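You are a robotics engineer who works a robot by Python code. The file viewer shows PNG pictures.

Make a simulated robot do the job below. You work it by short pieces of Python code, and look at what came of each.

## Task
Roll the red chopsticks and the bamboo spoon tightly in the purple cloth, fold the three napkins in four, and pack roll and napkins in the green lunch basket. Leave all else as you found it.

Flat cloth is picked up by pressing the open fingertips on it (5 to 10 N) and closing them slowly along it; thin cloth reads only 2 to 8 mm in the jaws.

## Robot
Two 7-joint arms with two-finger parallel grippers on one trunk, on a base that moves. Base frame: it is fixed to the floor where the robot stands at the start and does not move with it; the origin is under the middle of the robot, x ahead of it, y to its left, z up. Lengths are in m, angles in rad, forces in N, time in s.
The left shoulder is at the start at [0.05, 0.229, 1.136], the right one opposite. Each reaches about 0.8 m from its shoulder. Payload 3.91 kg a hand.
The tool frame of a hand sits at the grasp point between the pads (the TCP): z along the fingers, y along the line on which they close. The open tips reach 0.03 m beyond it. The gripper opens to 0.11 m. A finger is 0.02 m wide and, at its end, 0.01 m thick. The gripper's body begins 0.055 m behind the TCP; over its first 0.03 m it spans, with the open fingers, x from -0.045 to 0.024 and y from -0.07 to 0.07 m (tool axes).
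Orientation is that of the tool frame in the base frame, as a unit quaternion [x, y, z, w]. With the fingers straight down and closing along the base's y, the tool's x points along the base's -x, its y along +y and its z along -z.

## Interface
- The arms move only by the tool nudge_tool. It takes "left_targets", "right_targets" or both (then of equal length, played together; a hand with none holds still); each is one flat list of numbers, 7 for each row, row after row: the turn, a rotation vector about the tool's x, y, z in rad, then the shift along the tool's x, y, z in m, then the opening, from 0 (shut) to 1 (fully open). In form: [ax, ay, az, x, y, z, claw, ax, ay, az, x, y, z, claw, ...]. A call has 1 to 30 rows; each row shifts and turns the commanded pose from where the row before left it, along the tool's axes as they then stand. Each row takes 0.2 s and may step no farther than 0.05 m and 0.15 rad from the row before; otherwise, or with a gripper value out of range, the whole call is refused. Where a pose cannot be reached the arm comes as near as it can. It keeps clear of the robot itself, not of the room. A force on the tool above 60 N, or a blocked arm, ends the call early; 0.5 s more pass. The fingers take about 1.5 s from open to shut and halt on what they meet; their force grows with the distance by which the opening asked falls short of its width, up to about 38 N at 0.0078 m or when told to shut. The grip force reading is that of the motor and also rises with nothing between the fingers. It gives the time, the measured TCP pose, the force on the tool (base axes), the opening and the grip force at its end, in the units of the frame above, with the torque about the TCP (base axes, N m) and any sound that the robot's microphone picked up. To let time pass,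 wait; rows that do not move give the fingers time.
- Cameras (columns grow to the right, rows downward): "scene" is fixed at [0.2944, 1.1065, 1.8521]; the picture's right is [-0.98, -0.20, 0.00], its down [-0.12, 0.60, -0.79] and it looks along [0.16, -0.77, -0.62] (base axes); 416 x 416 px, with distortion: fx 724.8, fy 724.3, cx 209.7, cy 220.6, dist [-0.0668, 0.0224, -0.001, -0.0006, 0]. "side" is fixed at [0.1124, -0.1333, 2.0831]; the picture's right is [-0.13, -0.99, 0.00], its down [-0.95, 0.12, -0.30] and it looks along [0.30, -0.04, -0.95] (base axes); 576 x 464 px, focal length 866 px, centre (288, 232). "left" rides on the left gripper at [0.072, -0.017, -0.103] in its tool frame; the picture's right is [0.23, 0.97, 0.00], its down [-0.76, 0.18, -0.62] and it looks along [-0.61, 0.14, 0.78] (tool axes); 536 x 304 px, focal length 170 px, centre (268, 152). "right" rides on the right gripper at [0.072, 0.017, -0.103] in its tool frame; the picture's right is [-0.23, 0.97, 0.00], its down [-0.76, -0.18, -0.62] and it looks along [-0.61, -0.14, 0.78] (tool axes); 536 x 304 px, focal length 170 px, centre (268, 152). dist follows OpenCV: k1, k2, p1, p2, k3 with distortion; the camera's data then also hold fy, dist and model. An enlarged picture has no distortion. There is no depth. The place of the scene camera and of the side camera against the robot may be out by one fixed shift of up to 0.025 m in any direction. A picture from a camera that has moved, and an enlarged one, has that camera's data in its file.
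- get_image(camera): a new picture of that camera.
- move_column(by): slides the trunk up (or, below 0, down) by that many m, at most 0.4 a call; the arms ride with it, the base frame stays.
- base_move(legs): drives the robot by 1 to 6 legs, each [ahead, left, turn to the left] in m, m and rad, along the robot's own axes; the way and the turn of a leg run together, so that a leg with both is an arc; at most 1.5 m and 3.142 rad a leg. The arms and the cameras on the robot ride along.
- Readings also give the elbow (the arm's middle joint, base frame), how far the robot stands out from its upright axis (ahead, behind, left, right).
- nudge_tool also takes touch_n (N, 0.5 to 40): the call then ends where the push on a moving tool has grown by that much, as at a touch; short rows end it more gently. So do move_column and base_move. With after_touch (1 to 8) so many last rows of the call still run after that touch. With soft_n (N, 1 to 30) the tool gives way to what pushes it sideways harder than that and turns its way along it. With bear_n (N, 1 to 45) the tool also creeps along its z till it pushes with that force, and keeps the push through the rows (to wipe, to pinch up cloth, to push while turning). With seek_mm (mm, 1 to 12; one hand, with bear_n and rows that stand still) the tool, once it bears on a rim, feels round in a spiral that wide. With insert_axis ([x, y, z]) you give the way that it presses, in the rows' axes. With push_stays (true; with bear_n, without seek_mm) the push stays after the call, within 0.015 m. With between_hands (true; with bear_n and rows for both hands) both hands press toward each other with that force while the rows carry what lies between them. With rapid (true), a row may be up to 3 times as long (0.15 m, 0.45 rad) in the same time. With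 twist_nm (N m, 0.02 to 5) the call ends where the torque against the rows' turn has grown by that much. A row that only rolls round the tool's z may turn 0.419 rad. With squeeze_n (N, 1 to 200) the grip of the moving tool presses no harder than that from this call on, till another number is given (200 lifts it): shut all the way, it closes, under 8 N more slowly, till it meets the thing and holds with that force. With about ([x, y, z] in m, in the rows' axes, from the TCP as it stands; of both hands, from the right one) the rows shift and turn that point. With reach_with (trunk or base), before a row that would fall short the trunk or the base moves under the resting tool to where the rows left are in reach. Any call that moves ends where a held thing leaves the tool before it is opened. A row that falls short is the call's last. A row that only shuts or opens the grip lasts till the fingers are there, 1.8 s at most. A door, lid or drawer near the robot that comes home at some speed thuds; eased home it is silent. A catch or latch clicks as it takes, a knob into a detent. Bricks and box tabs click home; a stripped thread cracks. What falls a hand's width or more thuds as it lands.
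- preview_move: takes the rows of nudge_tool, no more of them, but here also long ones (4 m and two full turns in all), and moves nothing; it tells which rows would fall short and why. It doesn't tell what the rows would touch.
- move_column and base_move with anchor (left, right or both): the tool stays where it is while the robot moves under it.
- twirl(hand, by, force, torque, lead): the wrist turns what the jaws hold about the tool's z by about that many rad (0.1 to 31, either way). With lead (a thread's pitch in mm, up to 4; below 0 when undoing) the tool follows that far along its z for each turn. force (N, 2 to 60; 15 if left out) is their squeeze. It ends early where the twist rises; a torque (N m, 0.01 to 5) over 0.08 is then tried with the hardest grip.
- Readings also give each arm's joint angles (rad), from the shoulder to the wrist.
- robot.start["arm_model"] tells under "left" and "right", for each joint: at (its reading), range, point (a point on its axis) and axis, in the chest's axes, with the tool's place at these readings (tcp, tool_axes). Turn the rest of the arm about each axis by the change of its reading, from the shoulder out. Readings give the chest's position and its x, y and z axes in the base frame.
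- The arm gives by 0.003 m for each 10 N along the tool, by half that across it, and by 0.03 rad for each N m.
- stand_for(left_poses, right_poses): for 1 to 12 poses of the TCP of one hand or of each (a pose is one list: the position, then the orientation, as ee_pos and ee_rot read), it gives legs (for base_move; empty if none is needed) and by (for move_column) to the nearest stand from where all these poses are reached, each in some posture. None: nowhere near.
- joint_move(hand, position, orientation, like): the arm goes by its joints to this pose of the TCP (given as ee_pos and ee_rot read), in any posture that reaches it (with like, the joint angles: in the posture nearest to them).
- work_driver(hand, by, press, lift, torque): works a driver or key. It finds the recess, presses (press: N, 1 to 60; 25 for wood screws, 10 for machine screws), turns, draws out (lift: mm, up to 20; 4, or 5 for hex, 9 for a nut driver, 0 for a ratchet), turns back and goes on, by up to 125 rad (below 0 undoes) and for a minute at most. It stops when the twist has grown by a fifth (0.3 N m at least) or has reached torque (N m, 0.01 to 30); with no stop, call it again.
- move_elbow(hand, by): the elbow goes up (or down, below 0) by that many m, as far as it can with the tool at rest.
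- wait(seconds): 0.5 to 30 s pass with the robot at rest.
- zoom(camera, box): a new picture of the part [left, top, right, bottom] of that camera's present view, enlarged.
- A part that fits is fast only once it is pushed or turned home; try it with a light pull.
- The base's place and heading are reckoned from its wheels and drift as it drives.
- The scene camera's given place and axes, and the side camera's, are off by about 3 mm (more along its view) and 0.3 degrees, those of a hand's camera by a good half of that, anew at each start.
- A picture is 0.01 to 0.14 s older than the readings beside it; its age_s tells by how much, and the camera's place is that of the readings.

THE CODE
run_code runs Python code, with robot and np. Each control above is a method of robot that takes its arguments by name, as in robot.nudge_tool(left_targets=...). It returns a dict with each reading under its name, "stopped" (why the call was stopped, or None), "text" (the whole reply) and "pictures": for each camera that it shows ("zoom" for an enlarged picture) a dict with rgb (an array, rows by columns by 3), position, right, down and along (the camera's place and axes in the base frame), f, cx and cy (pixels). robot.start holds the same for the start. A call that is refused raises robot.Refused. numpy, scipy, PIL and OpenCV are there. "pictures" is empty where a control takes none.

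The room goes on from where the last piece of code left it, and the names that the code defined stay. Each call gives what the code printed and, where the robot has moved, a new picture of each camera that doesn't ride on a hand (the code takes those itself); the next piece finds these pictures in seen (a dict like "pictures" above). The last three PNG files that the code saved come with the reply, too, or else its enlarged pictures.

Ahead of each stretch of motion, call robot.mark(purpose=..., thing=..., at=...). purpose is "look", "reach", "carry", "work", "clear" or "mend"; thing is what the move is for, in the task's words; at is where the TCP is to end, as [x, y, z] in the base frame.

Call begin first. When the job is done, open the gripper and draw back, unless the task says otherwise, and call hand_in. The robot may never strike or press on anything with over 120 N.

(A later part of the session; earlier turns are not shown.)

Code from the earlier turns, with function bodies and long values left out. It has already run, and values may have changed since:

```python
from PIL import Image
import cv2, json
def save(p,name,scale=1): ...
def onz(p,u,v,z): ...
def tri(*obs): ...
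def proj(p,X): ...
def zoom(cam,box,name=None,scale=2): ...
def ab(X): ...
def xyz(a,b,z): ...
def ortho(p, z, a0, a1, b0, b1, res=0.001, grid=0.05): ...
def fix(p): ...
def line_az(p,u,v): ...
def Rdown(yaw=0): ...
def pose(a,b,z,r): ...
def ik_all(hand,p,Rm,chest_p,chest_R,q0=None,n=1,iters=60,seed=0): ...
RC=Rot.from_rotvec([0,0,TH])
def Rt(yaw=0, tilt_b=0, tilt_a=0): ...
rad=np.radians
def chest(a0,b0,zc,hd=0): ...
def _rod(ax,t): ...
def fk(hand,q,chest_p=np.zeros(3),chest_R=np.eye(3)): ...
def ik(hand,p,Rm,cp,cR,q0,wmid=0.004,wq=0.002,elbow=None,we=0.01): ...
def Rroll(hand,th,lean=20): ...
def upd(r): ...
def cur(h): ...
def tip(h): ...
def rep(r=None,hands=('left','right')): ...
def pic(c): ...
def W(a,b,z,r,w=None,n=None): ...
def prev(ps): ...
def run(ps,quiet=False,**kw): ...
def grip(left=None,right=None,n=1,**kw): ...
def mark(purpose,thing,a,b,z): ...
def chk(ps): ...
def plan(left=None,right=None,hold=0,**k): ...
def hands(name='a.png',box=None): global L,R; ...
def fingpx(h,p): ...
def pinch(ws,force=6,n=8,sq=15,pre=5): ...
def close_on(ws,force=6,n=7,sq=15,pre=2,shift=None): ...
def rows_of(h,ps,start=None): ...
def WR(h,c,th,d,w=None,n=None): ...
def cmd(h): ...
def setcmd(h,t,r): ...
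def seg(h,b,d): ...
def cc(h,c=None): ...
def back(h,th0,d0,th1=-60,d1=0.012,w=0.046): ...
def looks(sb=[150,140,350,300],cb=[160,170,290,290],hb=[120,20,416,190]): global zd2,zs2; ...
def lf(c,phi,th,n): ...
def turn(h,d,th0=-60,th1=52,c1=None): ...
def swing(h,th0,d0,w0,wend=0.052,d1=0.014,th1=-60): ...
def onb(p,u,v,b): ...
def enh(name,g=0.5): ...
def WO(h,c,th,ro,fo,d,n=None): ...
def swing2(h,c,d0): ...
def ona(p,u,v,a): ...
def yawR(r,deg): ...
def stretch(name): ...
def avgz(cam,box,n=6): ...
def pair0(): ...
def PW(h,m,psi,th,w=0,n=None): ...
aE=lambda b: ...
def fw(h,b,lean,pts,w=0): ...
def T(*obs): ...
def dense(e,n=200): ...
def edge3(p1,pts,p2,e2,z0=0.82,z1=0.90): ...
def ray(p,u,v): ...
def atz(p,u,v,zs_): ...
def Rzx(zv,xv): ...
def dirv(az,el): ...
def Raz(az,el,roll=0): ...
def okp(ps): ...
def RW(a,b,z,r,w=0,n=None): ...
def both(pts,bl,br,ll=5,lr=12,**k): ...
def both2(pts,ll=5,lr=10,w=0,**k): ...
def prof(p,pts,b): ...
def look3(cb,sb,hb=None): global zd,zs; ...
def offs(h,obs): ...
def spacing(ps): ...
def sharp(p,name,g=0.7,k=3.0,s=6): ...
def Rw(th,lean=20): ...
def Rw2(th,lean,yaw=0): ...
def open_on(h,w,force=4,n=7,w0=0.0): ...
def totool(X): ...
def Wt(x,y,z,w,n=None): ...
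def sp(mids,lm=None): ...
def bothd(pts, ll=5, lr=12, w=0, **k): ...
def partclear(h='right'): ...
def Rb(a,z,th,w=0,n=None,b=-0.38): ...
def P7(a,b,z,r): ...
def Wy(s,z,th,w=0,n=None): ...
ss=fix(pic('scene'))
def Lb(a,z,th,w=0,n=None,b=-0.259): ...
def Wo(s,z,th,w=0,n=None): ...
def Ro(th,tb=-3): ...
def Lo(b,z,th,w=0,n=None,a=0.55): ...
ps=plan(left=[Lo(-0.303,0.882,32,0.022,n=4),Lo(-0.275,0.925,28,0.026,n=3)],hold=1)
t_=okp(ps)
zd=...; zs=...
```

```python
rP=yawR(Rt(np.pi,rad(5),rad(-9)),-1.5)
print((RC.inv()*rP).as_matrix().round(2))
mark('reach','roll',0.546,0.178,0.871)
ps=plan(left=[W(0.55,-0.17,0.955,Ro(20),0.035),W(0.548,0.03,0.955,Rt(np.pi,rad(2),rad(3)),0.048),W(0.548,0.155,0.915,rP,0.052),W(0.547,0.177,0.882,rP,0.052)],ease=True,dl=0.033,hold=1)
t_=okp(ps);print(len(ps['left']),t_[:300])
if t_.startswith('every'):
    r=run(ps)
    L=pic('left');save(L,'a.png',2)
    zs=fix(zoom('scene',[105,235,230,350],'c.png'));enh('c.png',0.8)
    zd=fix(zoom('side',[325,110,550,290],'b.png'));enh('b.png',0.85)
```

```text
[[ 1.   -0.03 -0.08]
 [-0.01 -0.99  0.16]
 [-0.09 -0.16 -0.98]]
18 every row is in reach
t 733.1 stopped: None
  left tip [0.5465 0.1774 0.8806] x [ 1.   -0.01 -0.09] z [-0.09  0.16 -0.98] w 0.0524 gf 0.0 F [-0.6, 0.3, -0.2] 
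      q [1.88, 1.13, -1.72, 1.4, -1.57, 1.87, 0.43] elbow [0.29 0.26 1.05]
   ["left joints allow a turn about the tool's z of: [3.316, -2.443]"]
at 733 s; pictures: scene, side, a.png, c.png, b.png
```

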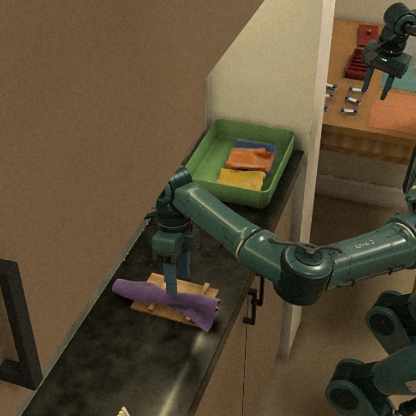

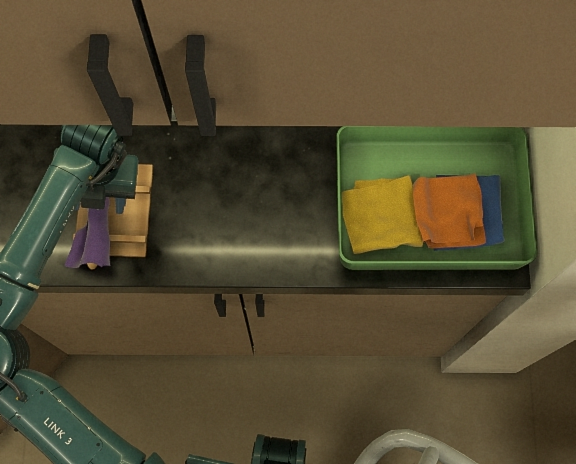

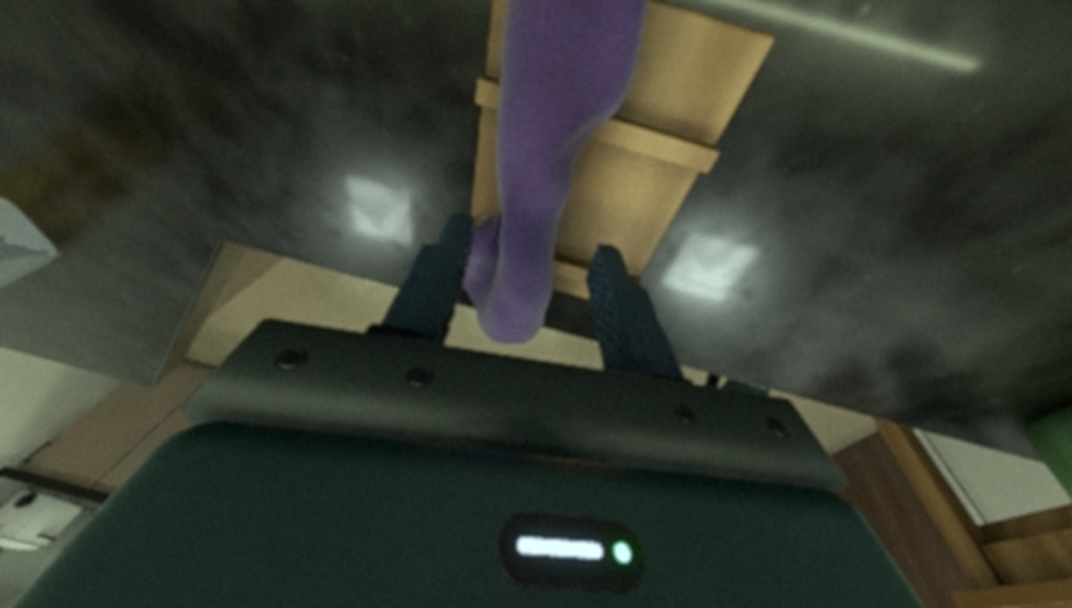

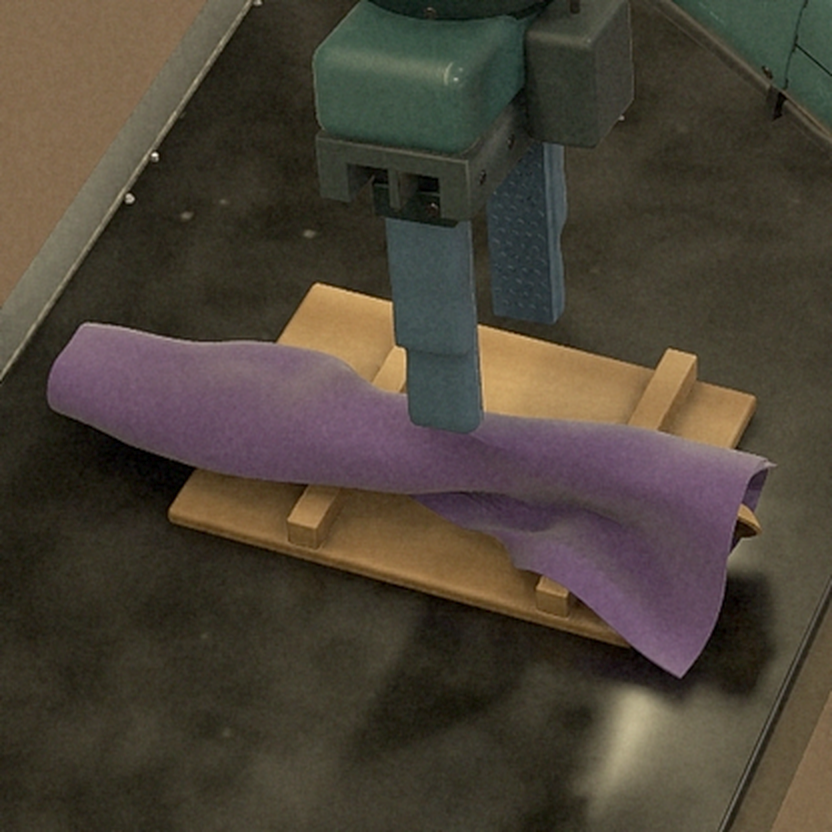

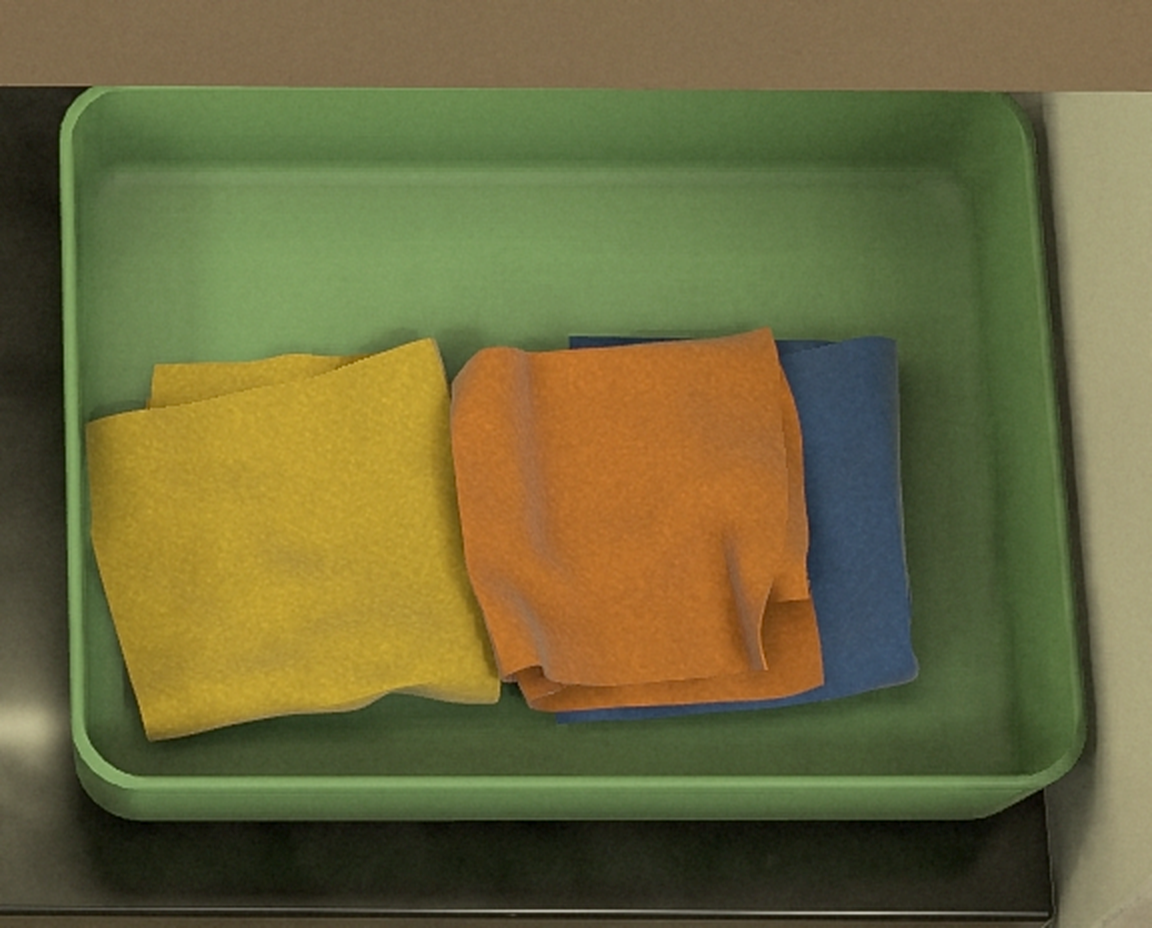

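```python
for v,u1,u2 in [(215,502,558),(250,499,555),(185,498,570)]:
    x1=atz(L,u1,v,0.853)[0];x2=atz(L,u2,v+12,0.853)[0];print(x1,x2,(x1+x2)/2)
print('board corner',atz(L,774,40,0.831),'rail end',atz(L,719,151,0.841))
```

```text
[0.5419 0.2001 0.853 ] [0.5438 0.1708 0.853 ] [0.54285 0.18545 0.853  ]
[0.5203 0.1988 0.853 ] [0.5225 0.1671 0.853 ] [0.5214  0.18295 0.853  ]
[0.557  0.2042 0.853 ] [0.5608 0.1692 0.853 ] [0.5589 0.1867 0.853 ]
board corner [array([0.633 , 0.1103, 0.831 ])] rail end [array([0.5938, 0.1116, 0.841 ])]
at 733 s; pictures: none, as the robot has not moved
```

```python
ps=plan(left=[W(0.5465,0.1835,0.865,rP,0.05,n=2),W(0.546,0.187,0.8425,rP,0.046,n=3)])
r=run(ps,quiet=True)
ps=plan(left=[W(0.546,0.187,0.8415,rP,0.02,n=4),W(0.546,0.187,0.8415,rP,0.0,n=2)],hold=4)
r=run(ps,squeeze_n=15)
L=pic('left');save(L,'a.png',2)
zs=fix(zoom('scene',[105,245,230,350],'c.png'));enh('c.png',0.8)
zd=fix(zoom('side',[20,120,200,280],'b.png'));enh('b.png',0.8)
```

```text
t 738.1 stopped: None
  left tip [0.5464 0.1869 0.843 ] x [ 1.   -0.01 -0.09] z [-0.08  0.16 -0.98] w 0.0097 gf 16.4 F [-0.3, 0.4, 2.3] 
      q [1.8, 1.16, -1.73, 1.42, -1.6, 1.78, 0.43] elbow [0.29 0.27 1.04]
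   ["left joints allow a turn about the tool's z of: [3.316, -2.443]"]
at 740 s; pictures: scene, side, a.png, c.png, b.png
```

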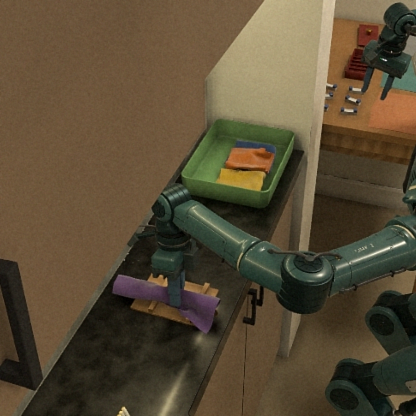

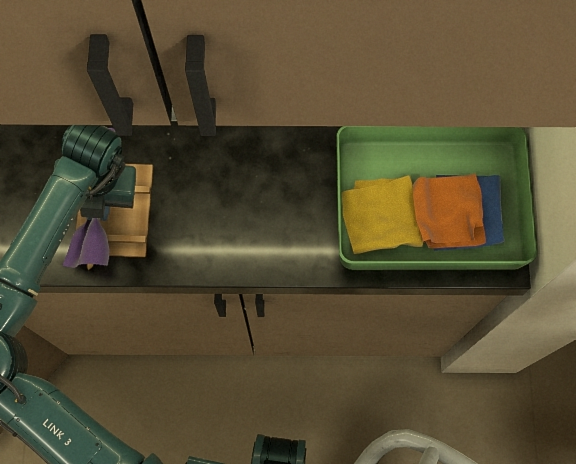

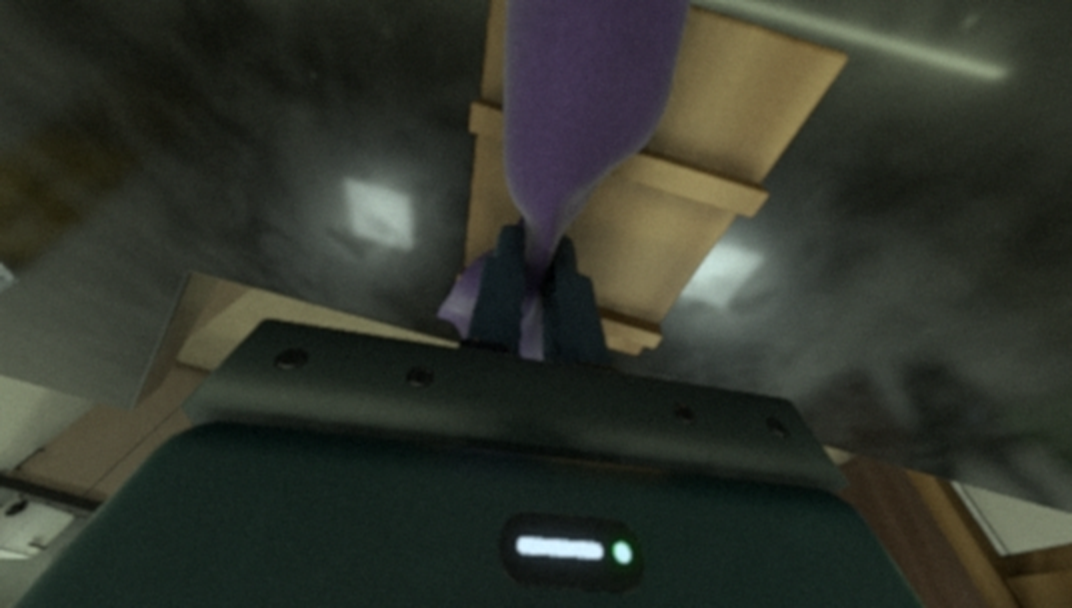

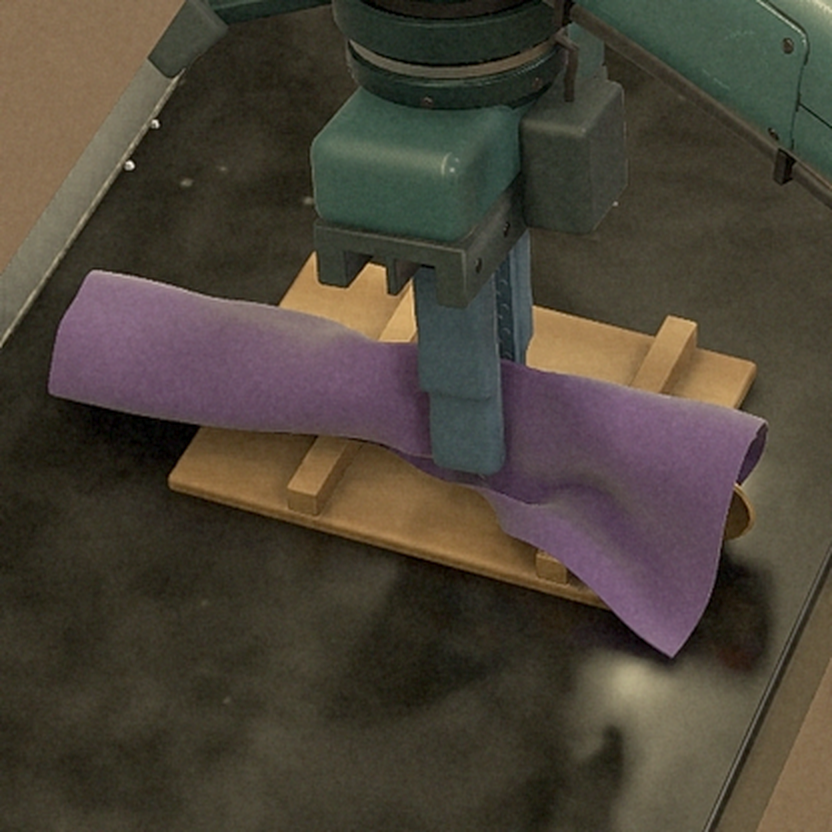

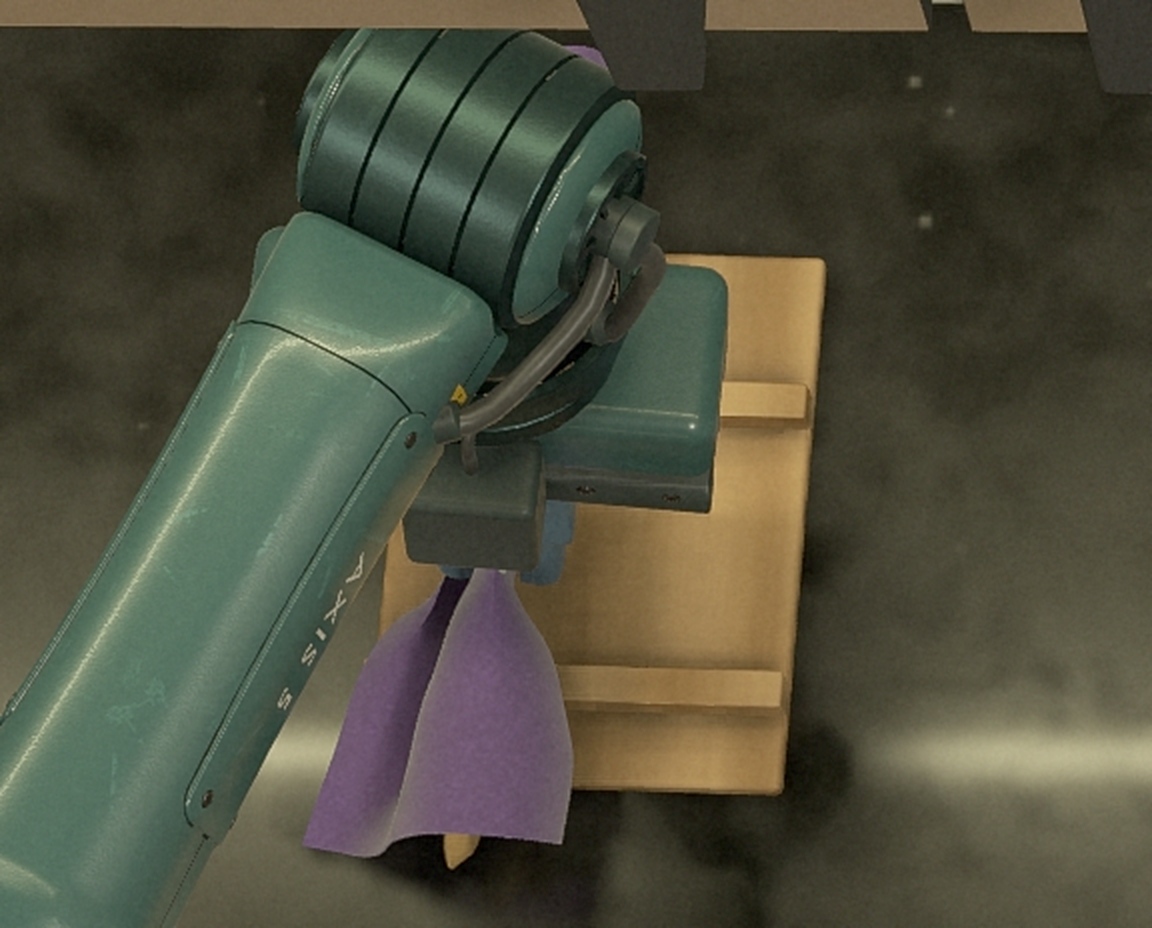

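```python
mark('carry','roll',0.62,-0.343,0.868)
ps=plan(left=[W(0.546,0.187,0.865,rP,0,n=3),W(0.546,0.18,0.92,rP,0,n=4)],hold=2)
r=run(ps)
L=pic('left');save(L,'a.png',2)
zs=fix(zoom('scene',[95,225,235,345],'c.png'));enh('c.png',0.8)
zd=fix(zoom('side',[10,120,190,280],'b.png'));enh('b.png',0.8)
```

```text
t 742.1 stopped: None
  left tip [0.546  0.1798 0.919 ] x [ 1.   -0.01 -0.09] z [-0.08  0.16 -0.98] w 0.0095 gf 15.8 F [-0.6, 0.8, -0.4] 
      q [1.96, 1.1, -1.72, 1.36, -1.56, 1.94, 0.4] elbow [0.29 0.26 1.06]
   ["left joints allow a turn about the tool's z of: [3.316, -2.618]"]
at 744 s; pictures: scene, side, a.png, c.png, b.png
```

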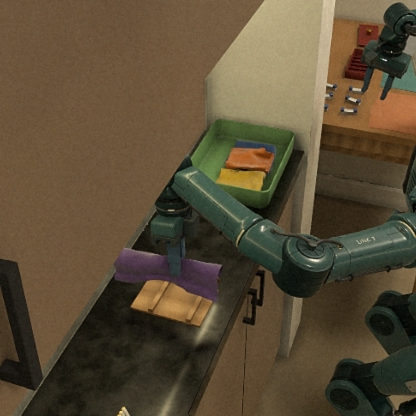

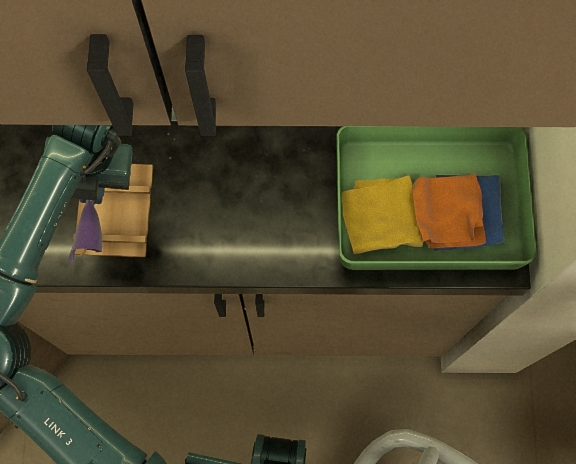

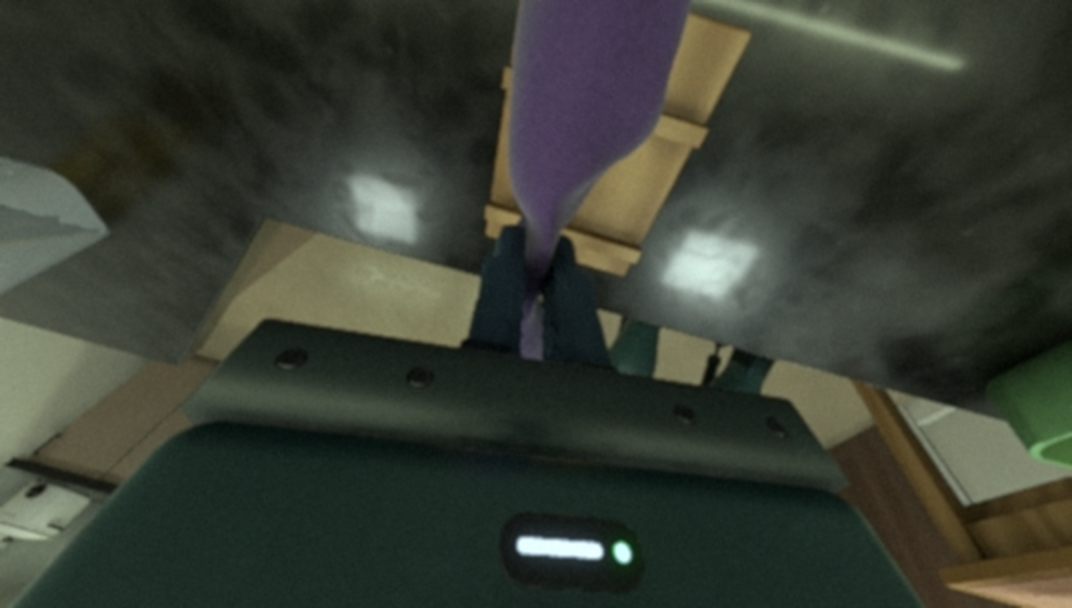

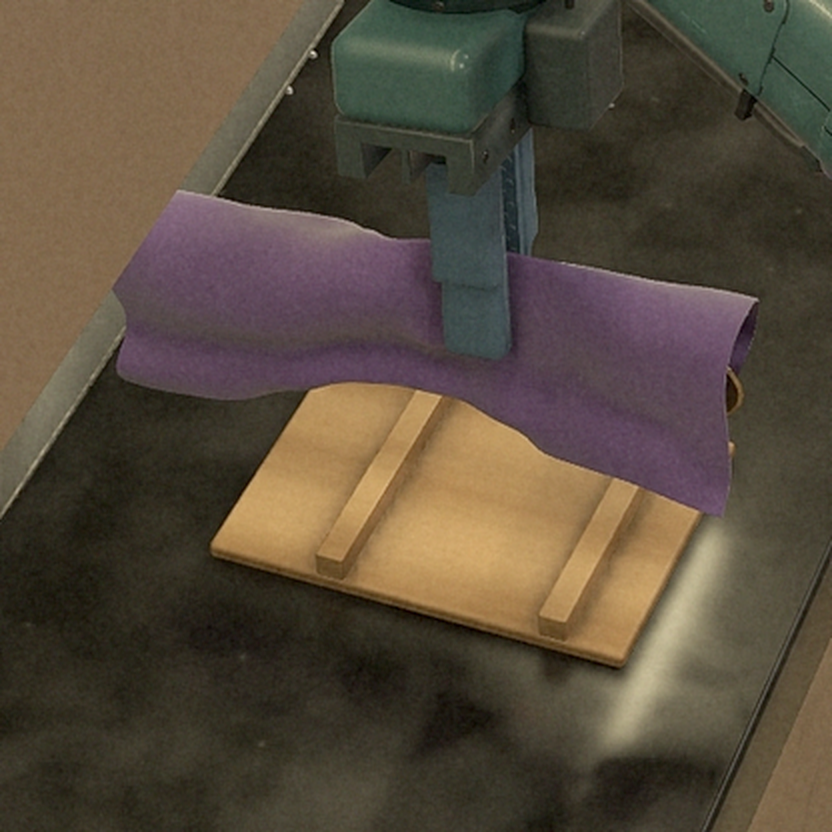

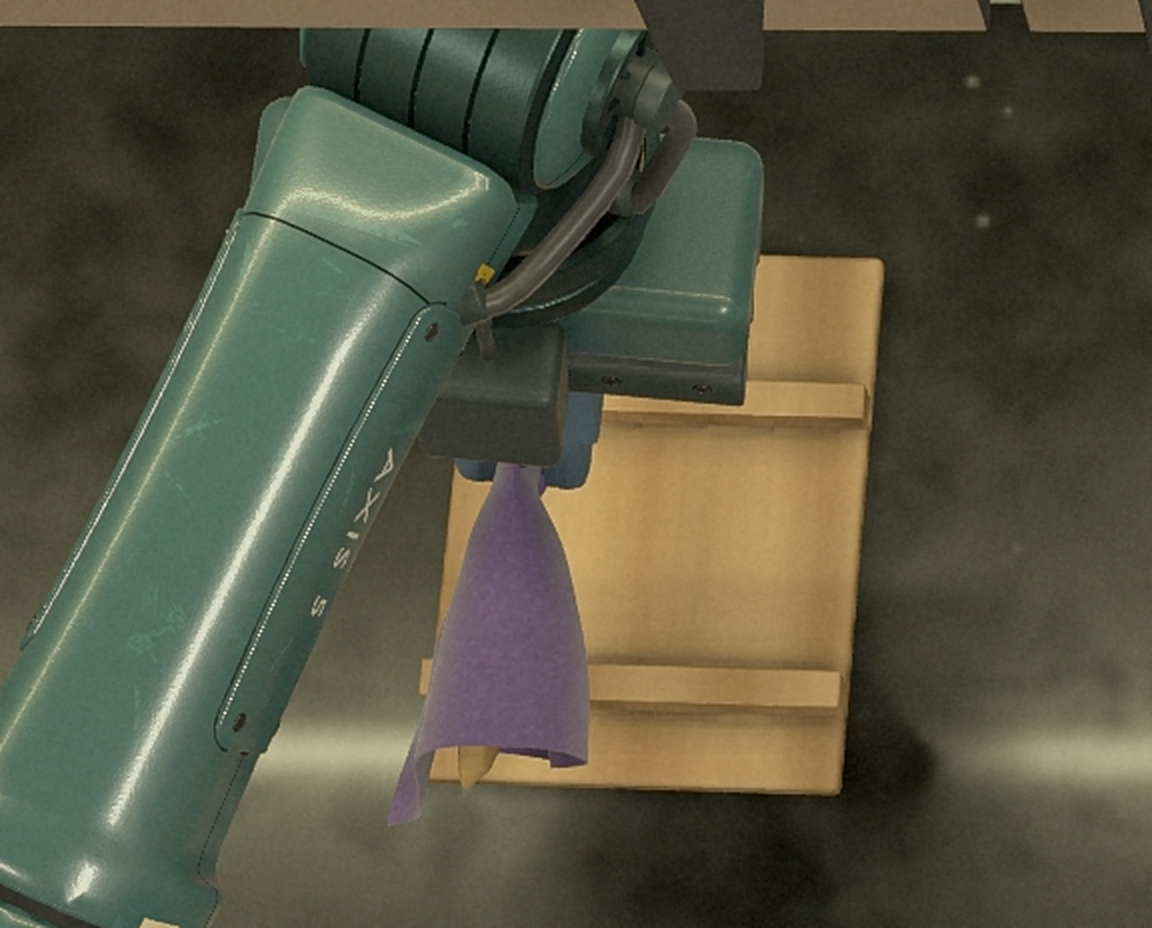

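```python
print('tail corner',T((zd,388,826),(zs,724,517)),'spoon tip',T((zd,468,790),(zs,743,392)),'top end',T((zd,588,764),(zs,758,298)))
def Rr(th,ln=5,yaw=0): return yawR(Rt(rad(270),rad(th),rad(ln)),yaw)
print((RC.inv()*yawR(rP,91.5)).as_matrix().round(2));print((RC.inv()*Rr(9)).as_matrix().round(2))
def Rm(yaw,th): return yawR(Rr(th),yaw-90)
wl=[W(0.545,0.12,0.955,Rm(10,6),0),W(0.55,-0.03,0.97,Rm(42,-4),0),W(0.575,-0.19,0.97,Rm(74,-17),0),W(0.615,-0.30,0.96,Rm(88,-27),0),W(0.632,-0.338,0.94,Rm(90,-31),0)]
ps=plan(left=wl,ease=True,dl=0.025,hold=2)
t_=okp(ps);print(len(ps['left']),t_[:400])
# clearance of the roll's ends along the way
ends=[M_ for M_ in ([0.145,0.02,0.025],[0.145,-0.02,0.025],[-0.095,0.02,0.025],[-0.095,-0.02,0.025])]
X=np.array([[ab(p_+r_.apply(e)) for e in ends] for p_,r_,w_ in ps['left']])
print(X[...,0].max().round(3),X[...,1].min().round(3),X[...,2].min().round(3),X[-1].round(3))
```

```text
tail corner [0.4537 0.2117 0.8958] spoon tip [0.4554 0.1853 0.9259] top end [0.4595 0.1542 0.9381]
[[-0.01  0.99 -0.16]
 [ 1.   -0.   -0.09]
 [-0.09 -0.16 -0.98]]
[[ 0.    0.99 -0.16]
 [ 1.   -0.01 -0.09]
 [-0.09 -0.16 -0.98]]
26 every row is in reach
0.691 -0.433 0.913 [[ 0.647 -0.192  0.942]
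 [ 0.612 -0.194  0.921]
 [ 0.647 -0.431  0.963]
 [ 0.612 -0.433  0.942]]
at 746 s; pictures: scene, side
```

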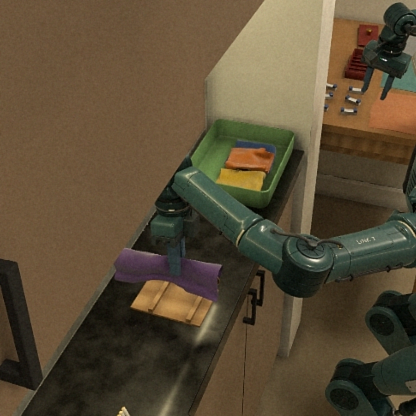

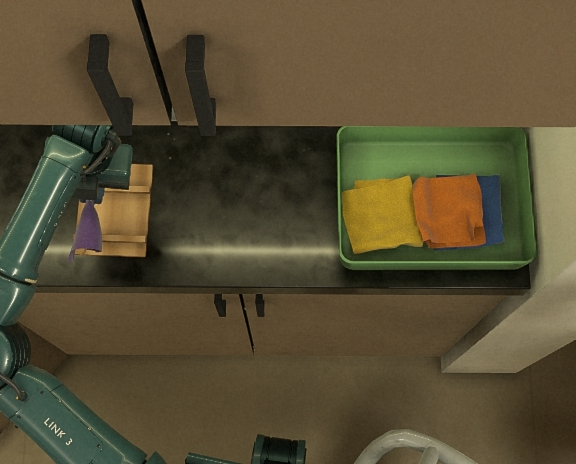

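```python
def Rr(th,yaw=0): return yawR(Rroll('right',th,-5),yaw)
def Rm(yaw,th): return Rr(th,yaw-90)
print(((RC.inv()*Rm(-1.5,9)).as_matrix()-(RC.inv()*rP).as_matrix()).round(2))
wl=[W(0.545,0.12,0.955,Rm(10,6),0),W(0.55,-0.03,0.972,Rm(42,-4),0),W(0.575,-0.19,0.972,Rm(74,-17),0),W(0.615,-0.30,0.96,Rm(88,-27),0),W(0.635,-0.34,0.935,Rm(90,-31),0)]
ps=plan(left=wl,ease=True,dl=0.025,hold=2)
t_=okp(ps);print(len(ps['left']),t_[:400])
if t_.startswith('every'):
    r=run(ps)
    L=pic('left');save(L,'a.png',2)
    zs=fix(zoom('scene',[180,90,290,200],'c.png'));enh('c.png',0.8)
    zd=fix(zoom('side',[325,110,550,290],'b.png'));enh('b.png',0.85)
```

```text
[[ 0.  0.  0.]
 [ 0.  0. -0.]
 [ 0.  0.  0.]]
26 every row is in reach
t 754.5 stopped: None
  left tip [ 0.6339 -0.3406  0.9332] x [ 0.04  1.   -0.08] z [ 0.51 -0.09 -0.86] w 0.0088 gf 13.6 F [-1.0, -1.0, -2.0] 
      q [1.97, -0.02, -1.91, 0.97, -1.51, 1.23, 2.75] elbow [ 0.37 -0.06  1.12]
   ["left joints allow a turn about the tool's z of: [5.76, -0.175]"]
at 755 s; pictures: scene, side, a.png, c.png, b.png
```

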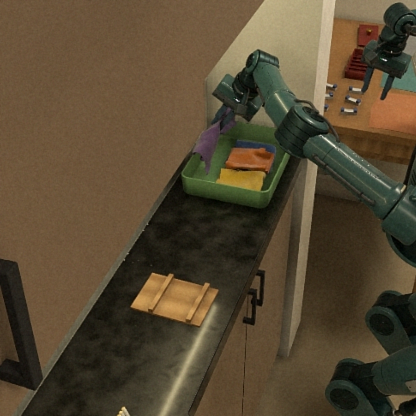

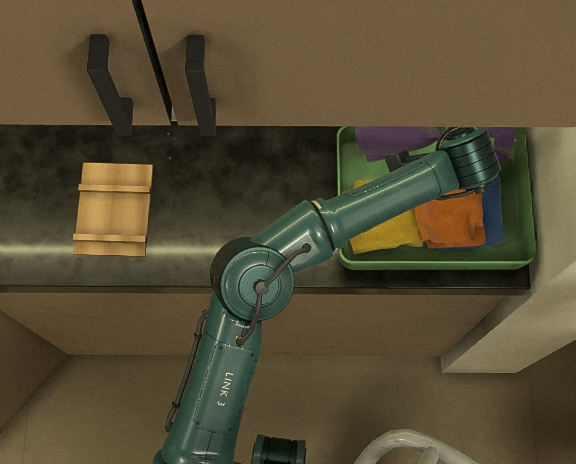

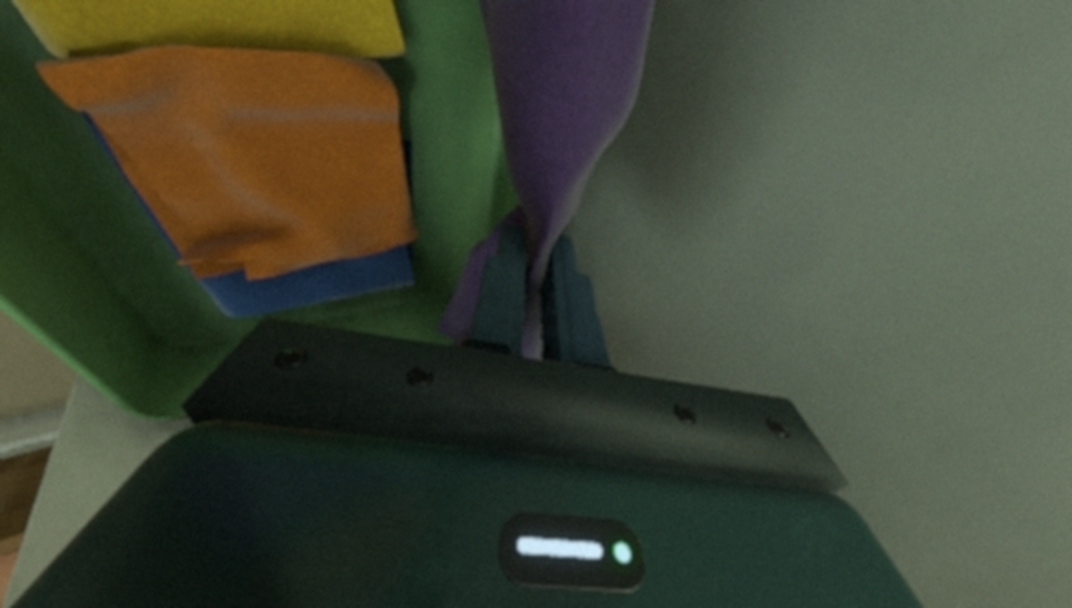

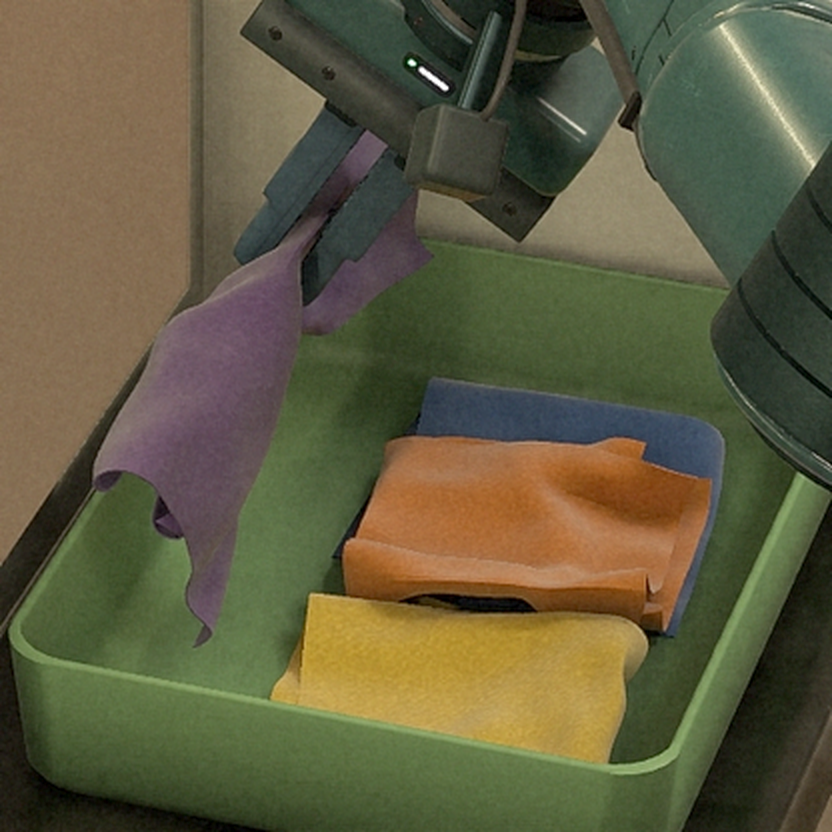

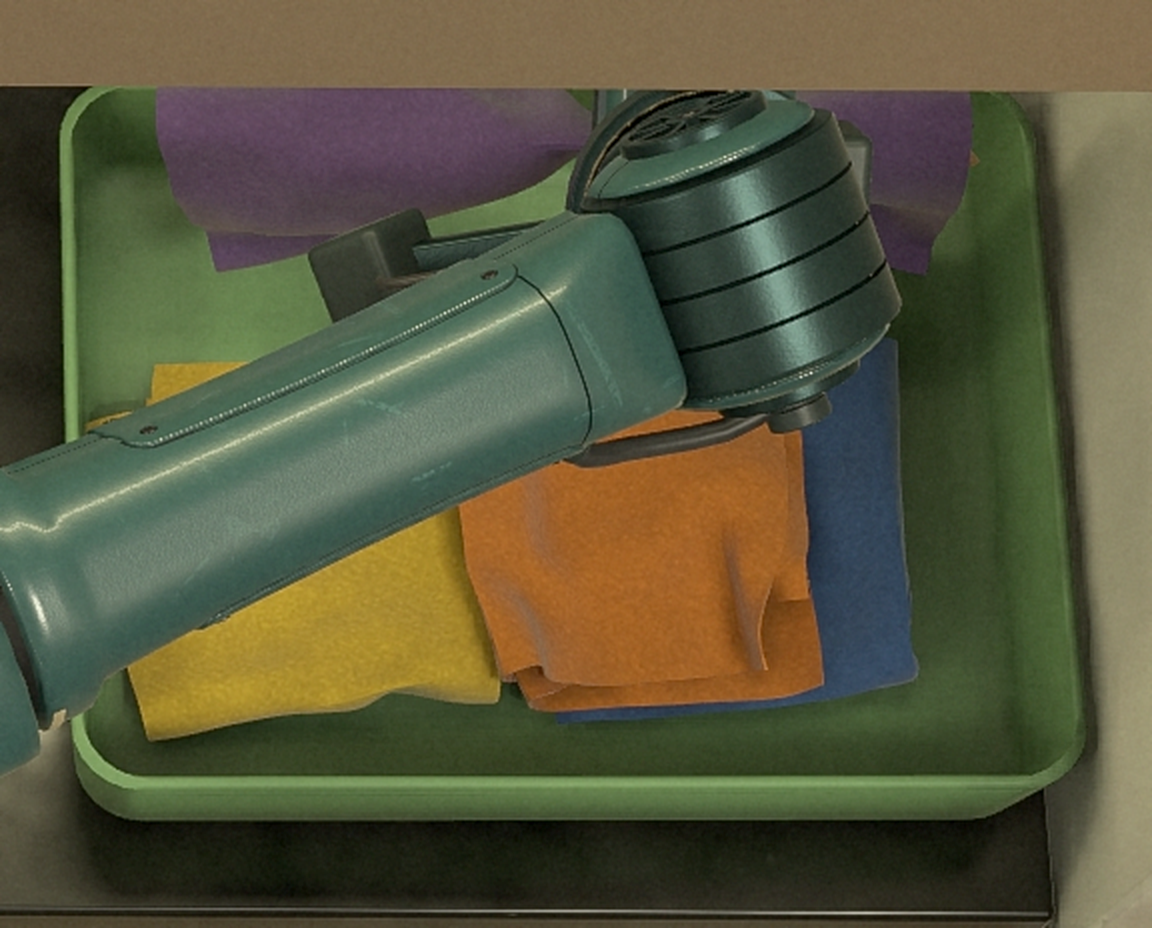

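```python
print('bowl tail corner',T((zd,927,273),(zs,433,256)),T((L,442,332),(zs,433,256)))
print('far tail corner',T((zd,216,272),(zs,205,640)))
print('spoon tip',atz(zd,978,160,[0.93,0.94,0.95]))
zs2=fix(zoom('scene',[185,135,235,185],'c.png'));enh('c.png',0.6)
Lz=zoom('left',[190,60,330,190],'a.png');enh('a.png',0.7)
```

```text
bowl tail corner [ 0.6058 -0.4252  0.9018] [ 0.6037 -0.4176  0.9065]
far tail corner [ 0.6196 -0.2235  0.8693]
spoon tip [array([ 0.6286, -0.4346,  0.93  ]), array([ 0.6243, -0.4318,  0.94  ]), array([ 0.62  , -0.4289,  0.95  ])]
at 755 s; pictures: c.png, a.png
```

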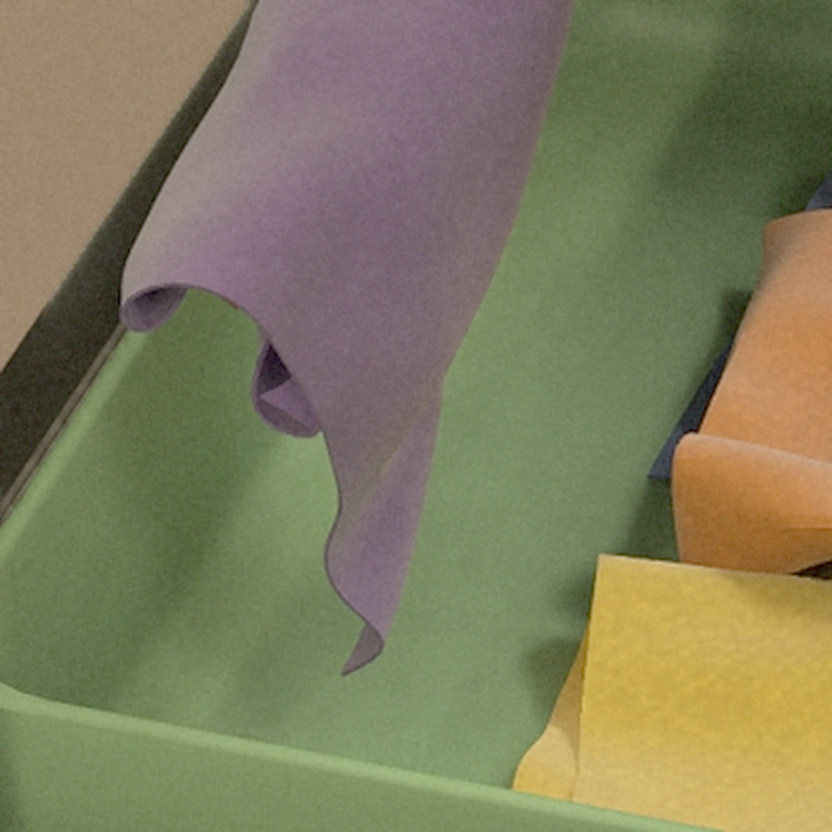

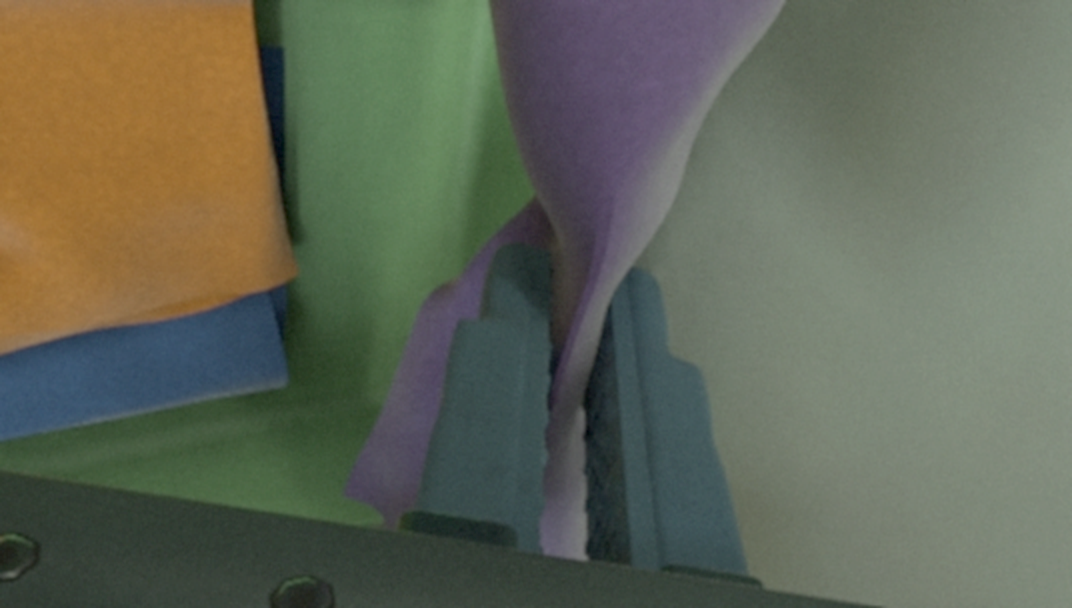

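```python
acc=None
for i in range(6):
    z_=robot.zoom(camera='scene',box=[188,143,222,177])['pictures']['zoom']
    acc=z_['rgb'].astype(float) if acc is None else acc+z_['rgb']
im=(255*np.clip(acc/6/255*1.5,0,1)**0.7).astype(np.uint8)
Image.fromarray(cv2.resize(im,None,fx=2.2,fy=2.2,interpolation=cv2.INTER_CUBIC)).save('c.png')
zd=fix(zoom('side',[345,118,445,178],'b.png'));enh('b.png',0.7)
Lz=zoom('left',[180,0,400,125],'a.png');enh('a.png',0.7)
```

```text
at 755 s; pictures: c.png, b.png, a.png
```

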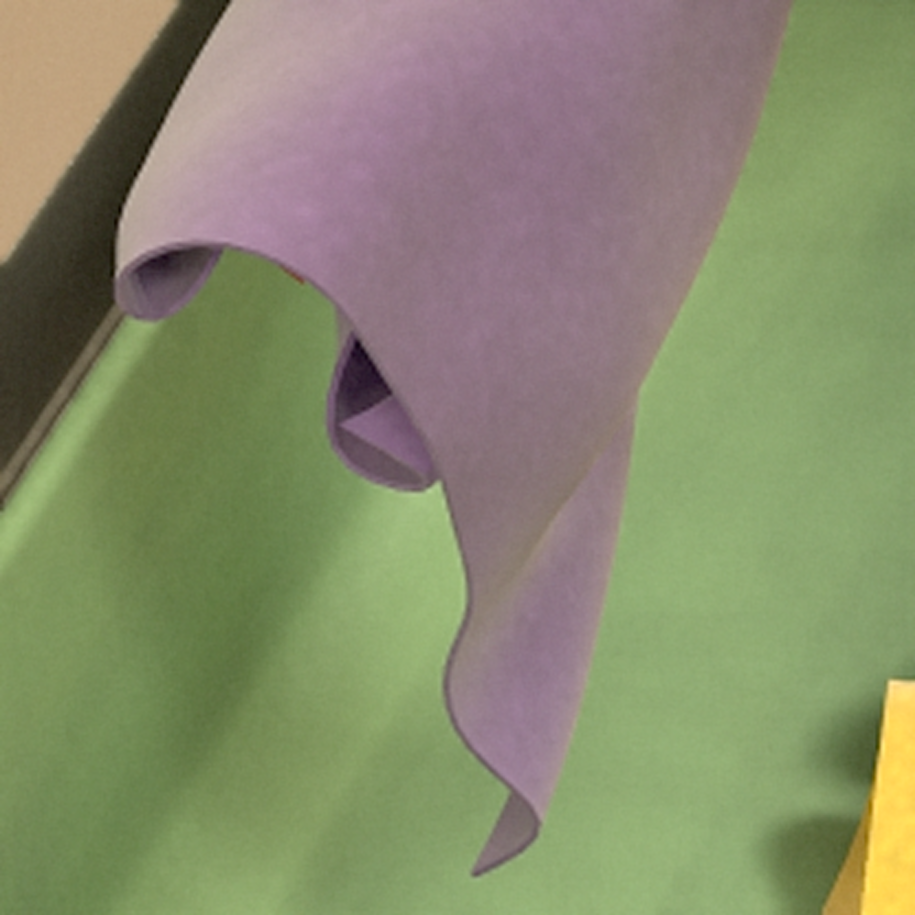

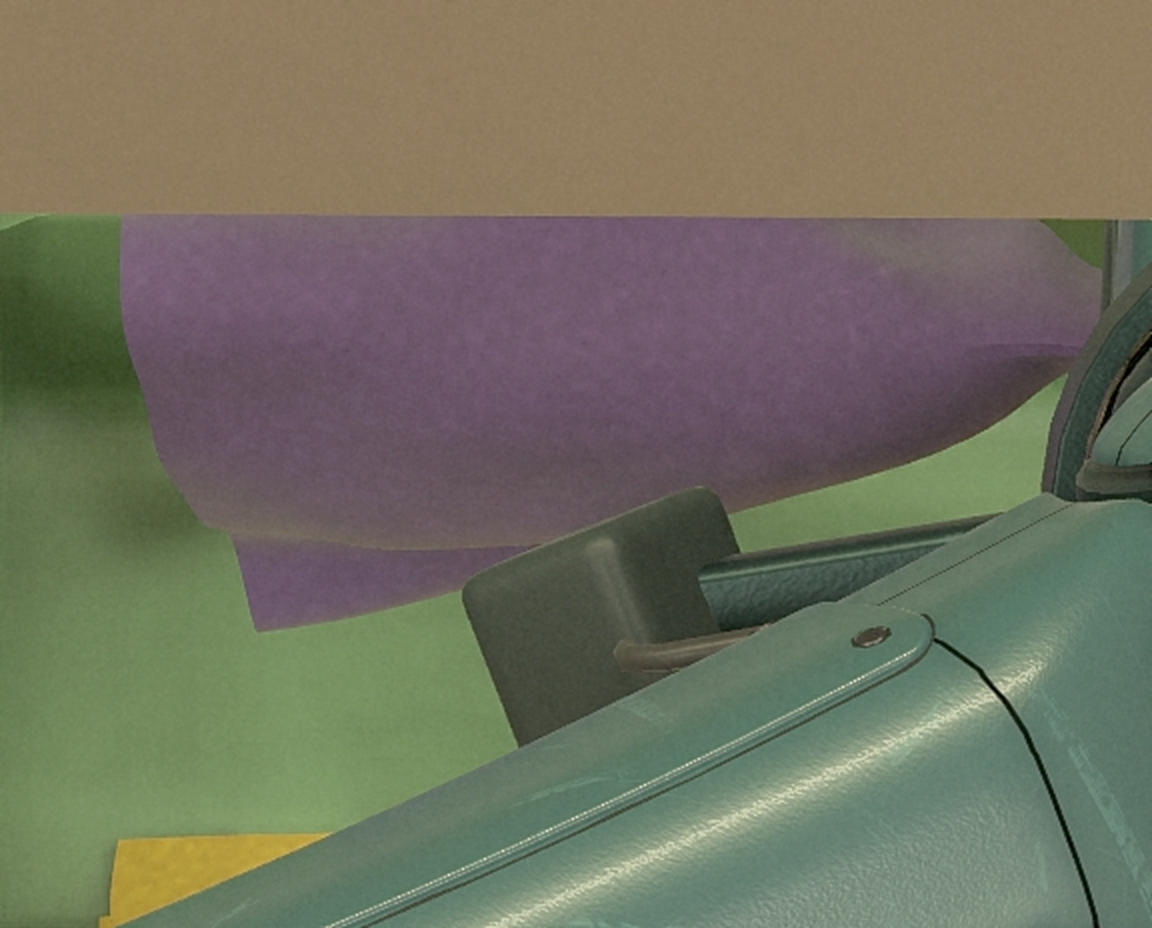

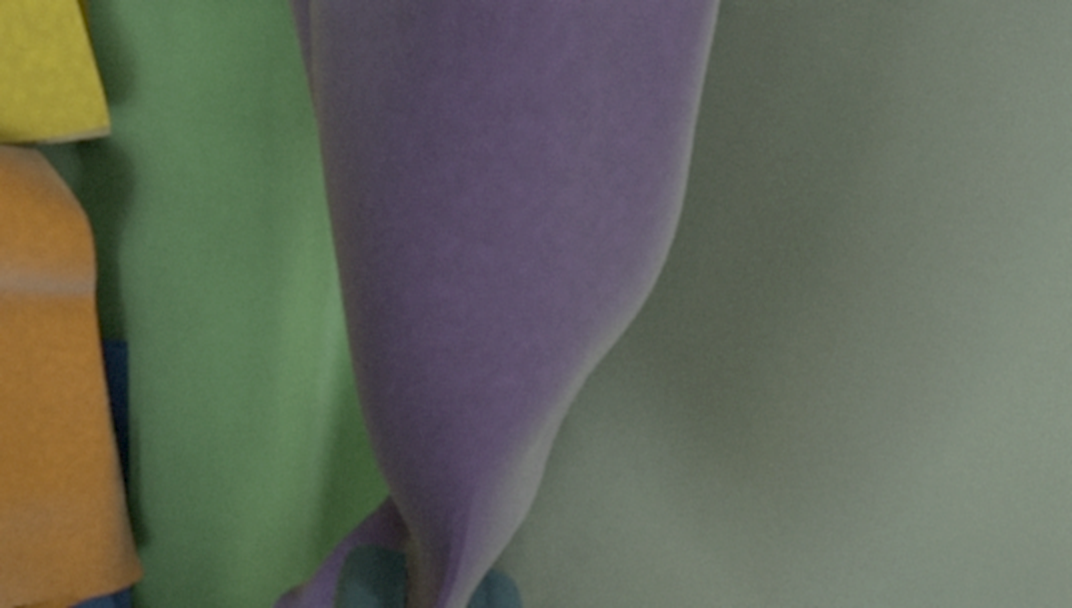

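```python
for yaw,th,a,b,z in [(12,-25,0.58,-0.22,1.0),(8,-25,0.58,-0.22,1.0),(4,-25,0.58,-0.22,1.0),(10,-28,0.59,-0.27,0.98)]:
    rl=yawR(Rroll('right',th,13),yaw)
    ps=plan(left=[W(0.62,-0.32,0.96,yawR(Rroll('right',-30,-2),yaw/4),0),W(a,b,z,rl,0)],ease=True,hold=2)
    E=xyz(a,b,z)+rl.apply([0.135,0,0.0]);d_=ss['position']-E;d_/=np.linalg.norm(d_)
    print(yaw,okp(ps)[:150],proj(ss,E[None]).round(0),np.degrees(np.arccos(d_@rl.apply([0.996,0,-0.087]))).round(1))
```

```text
12 every row is in reach [[225. 152.]] 16.5
8 every row is in reach [[220. 152.]] 16.4
4 every row is in reach [[216. 152.]] 17.2
10 every row is in reach [[226. 148.]] 16.5
at 755 s; pictures: scene, side
```

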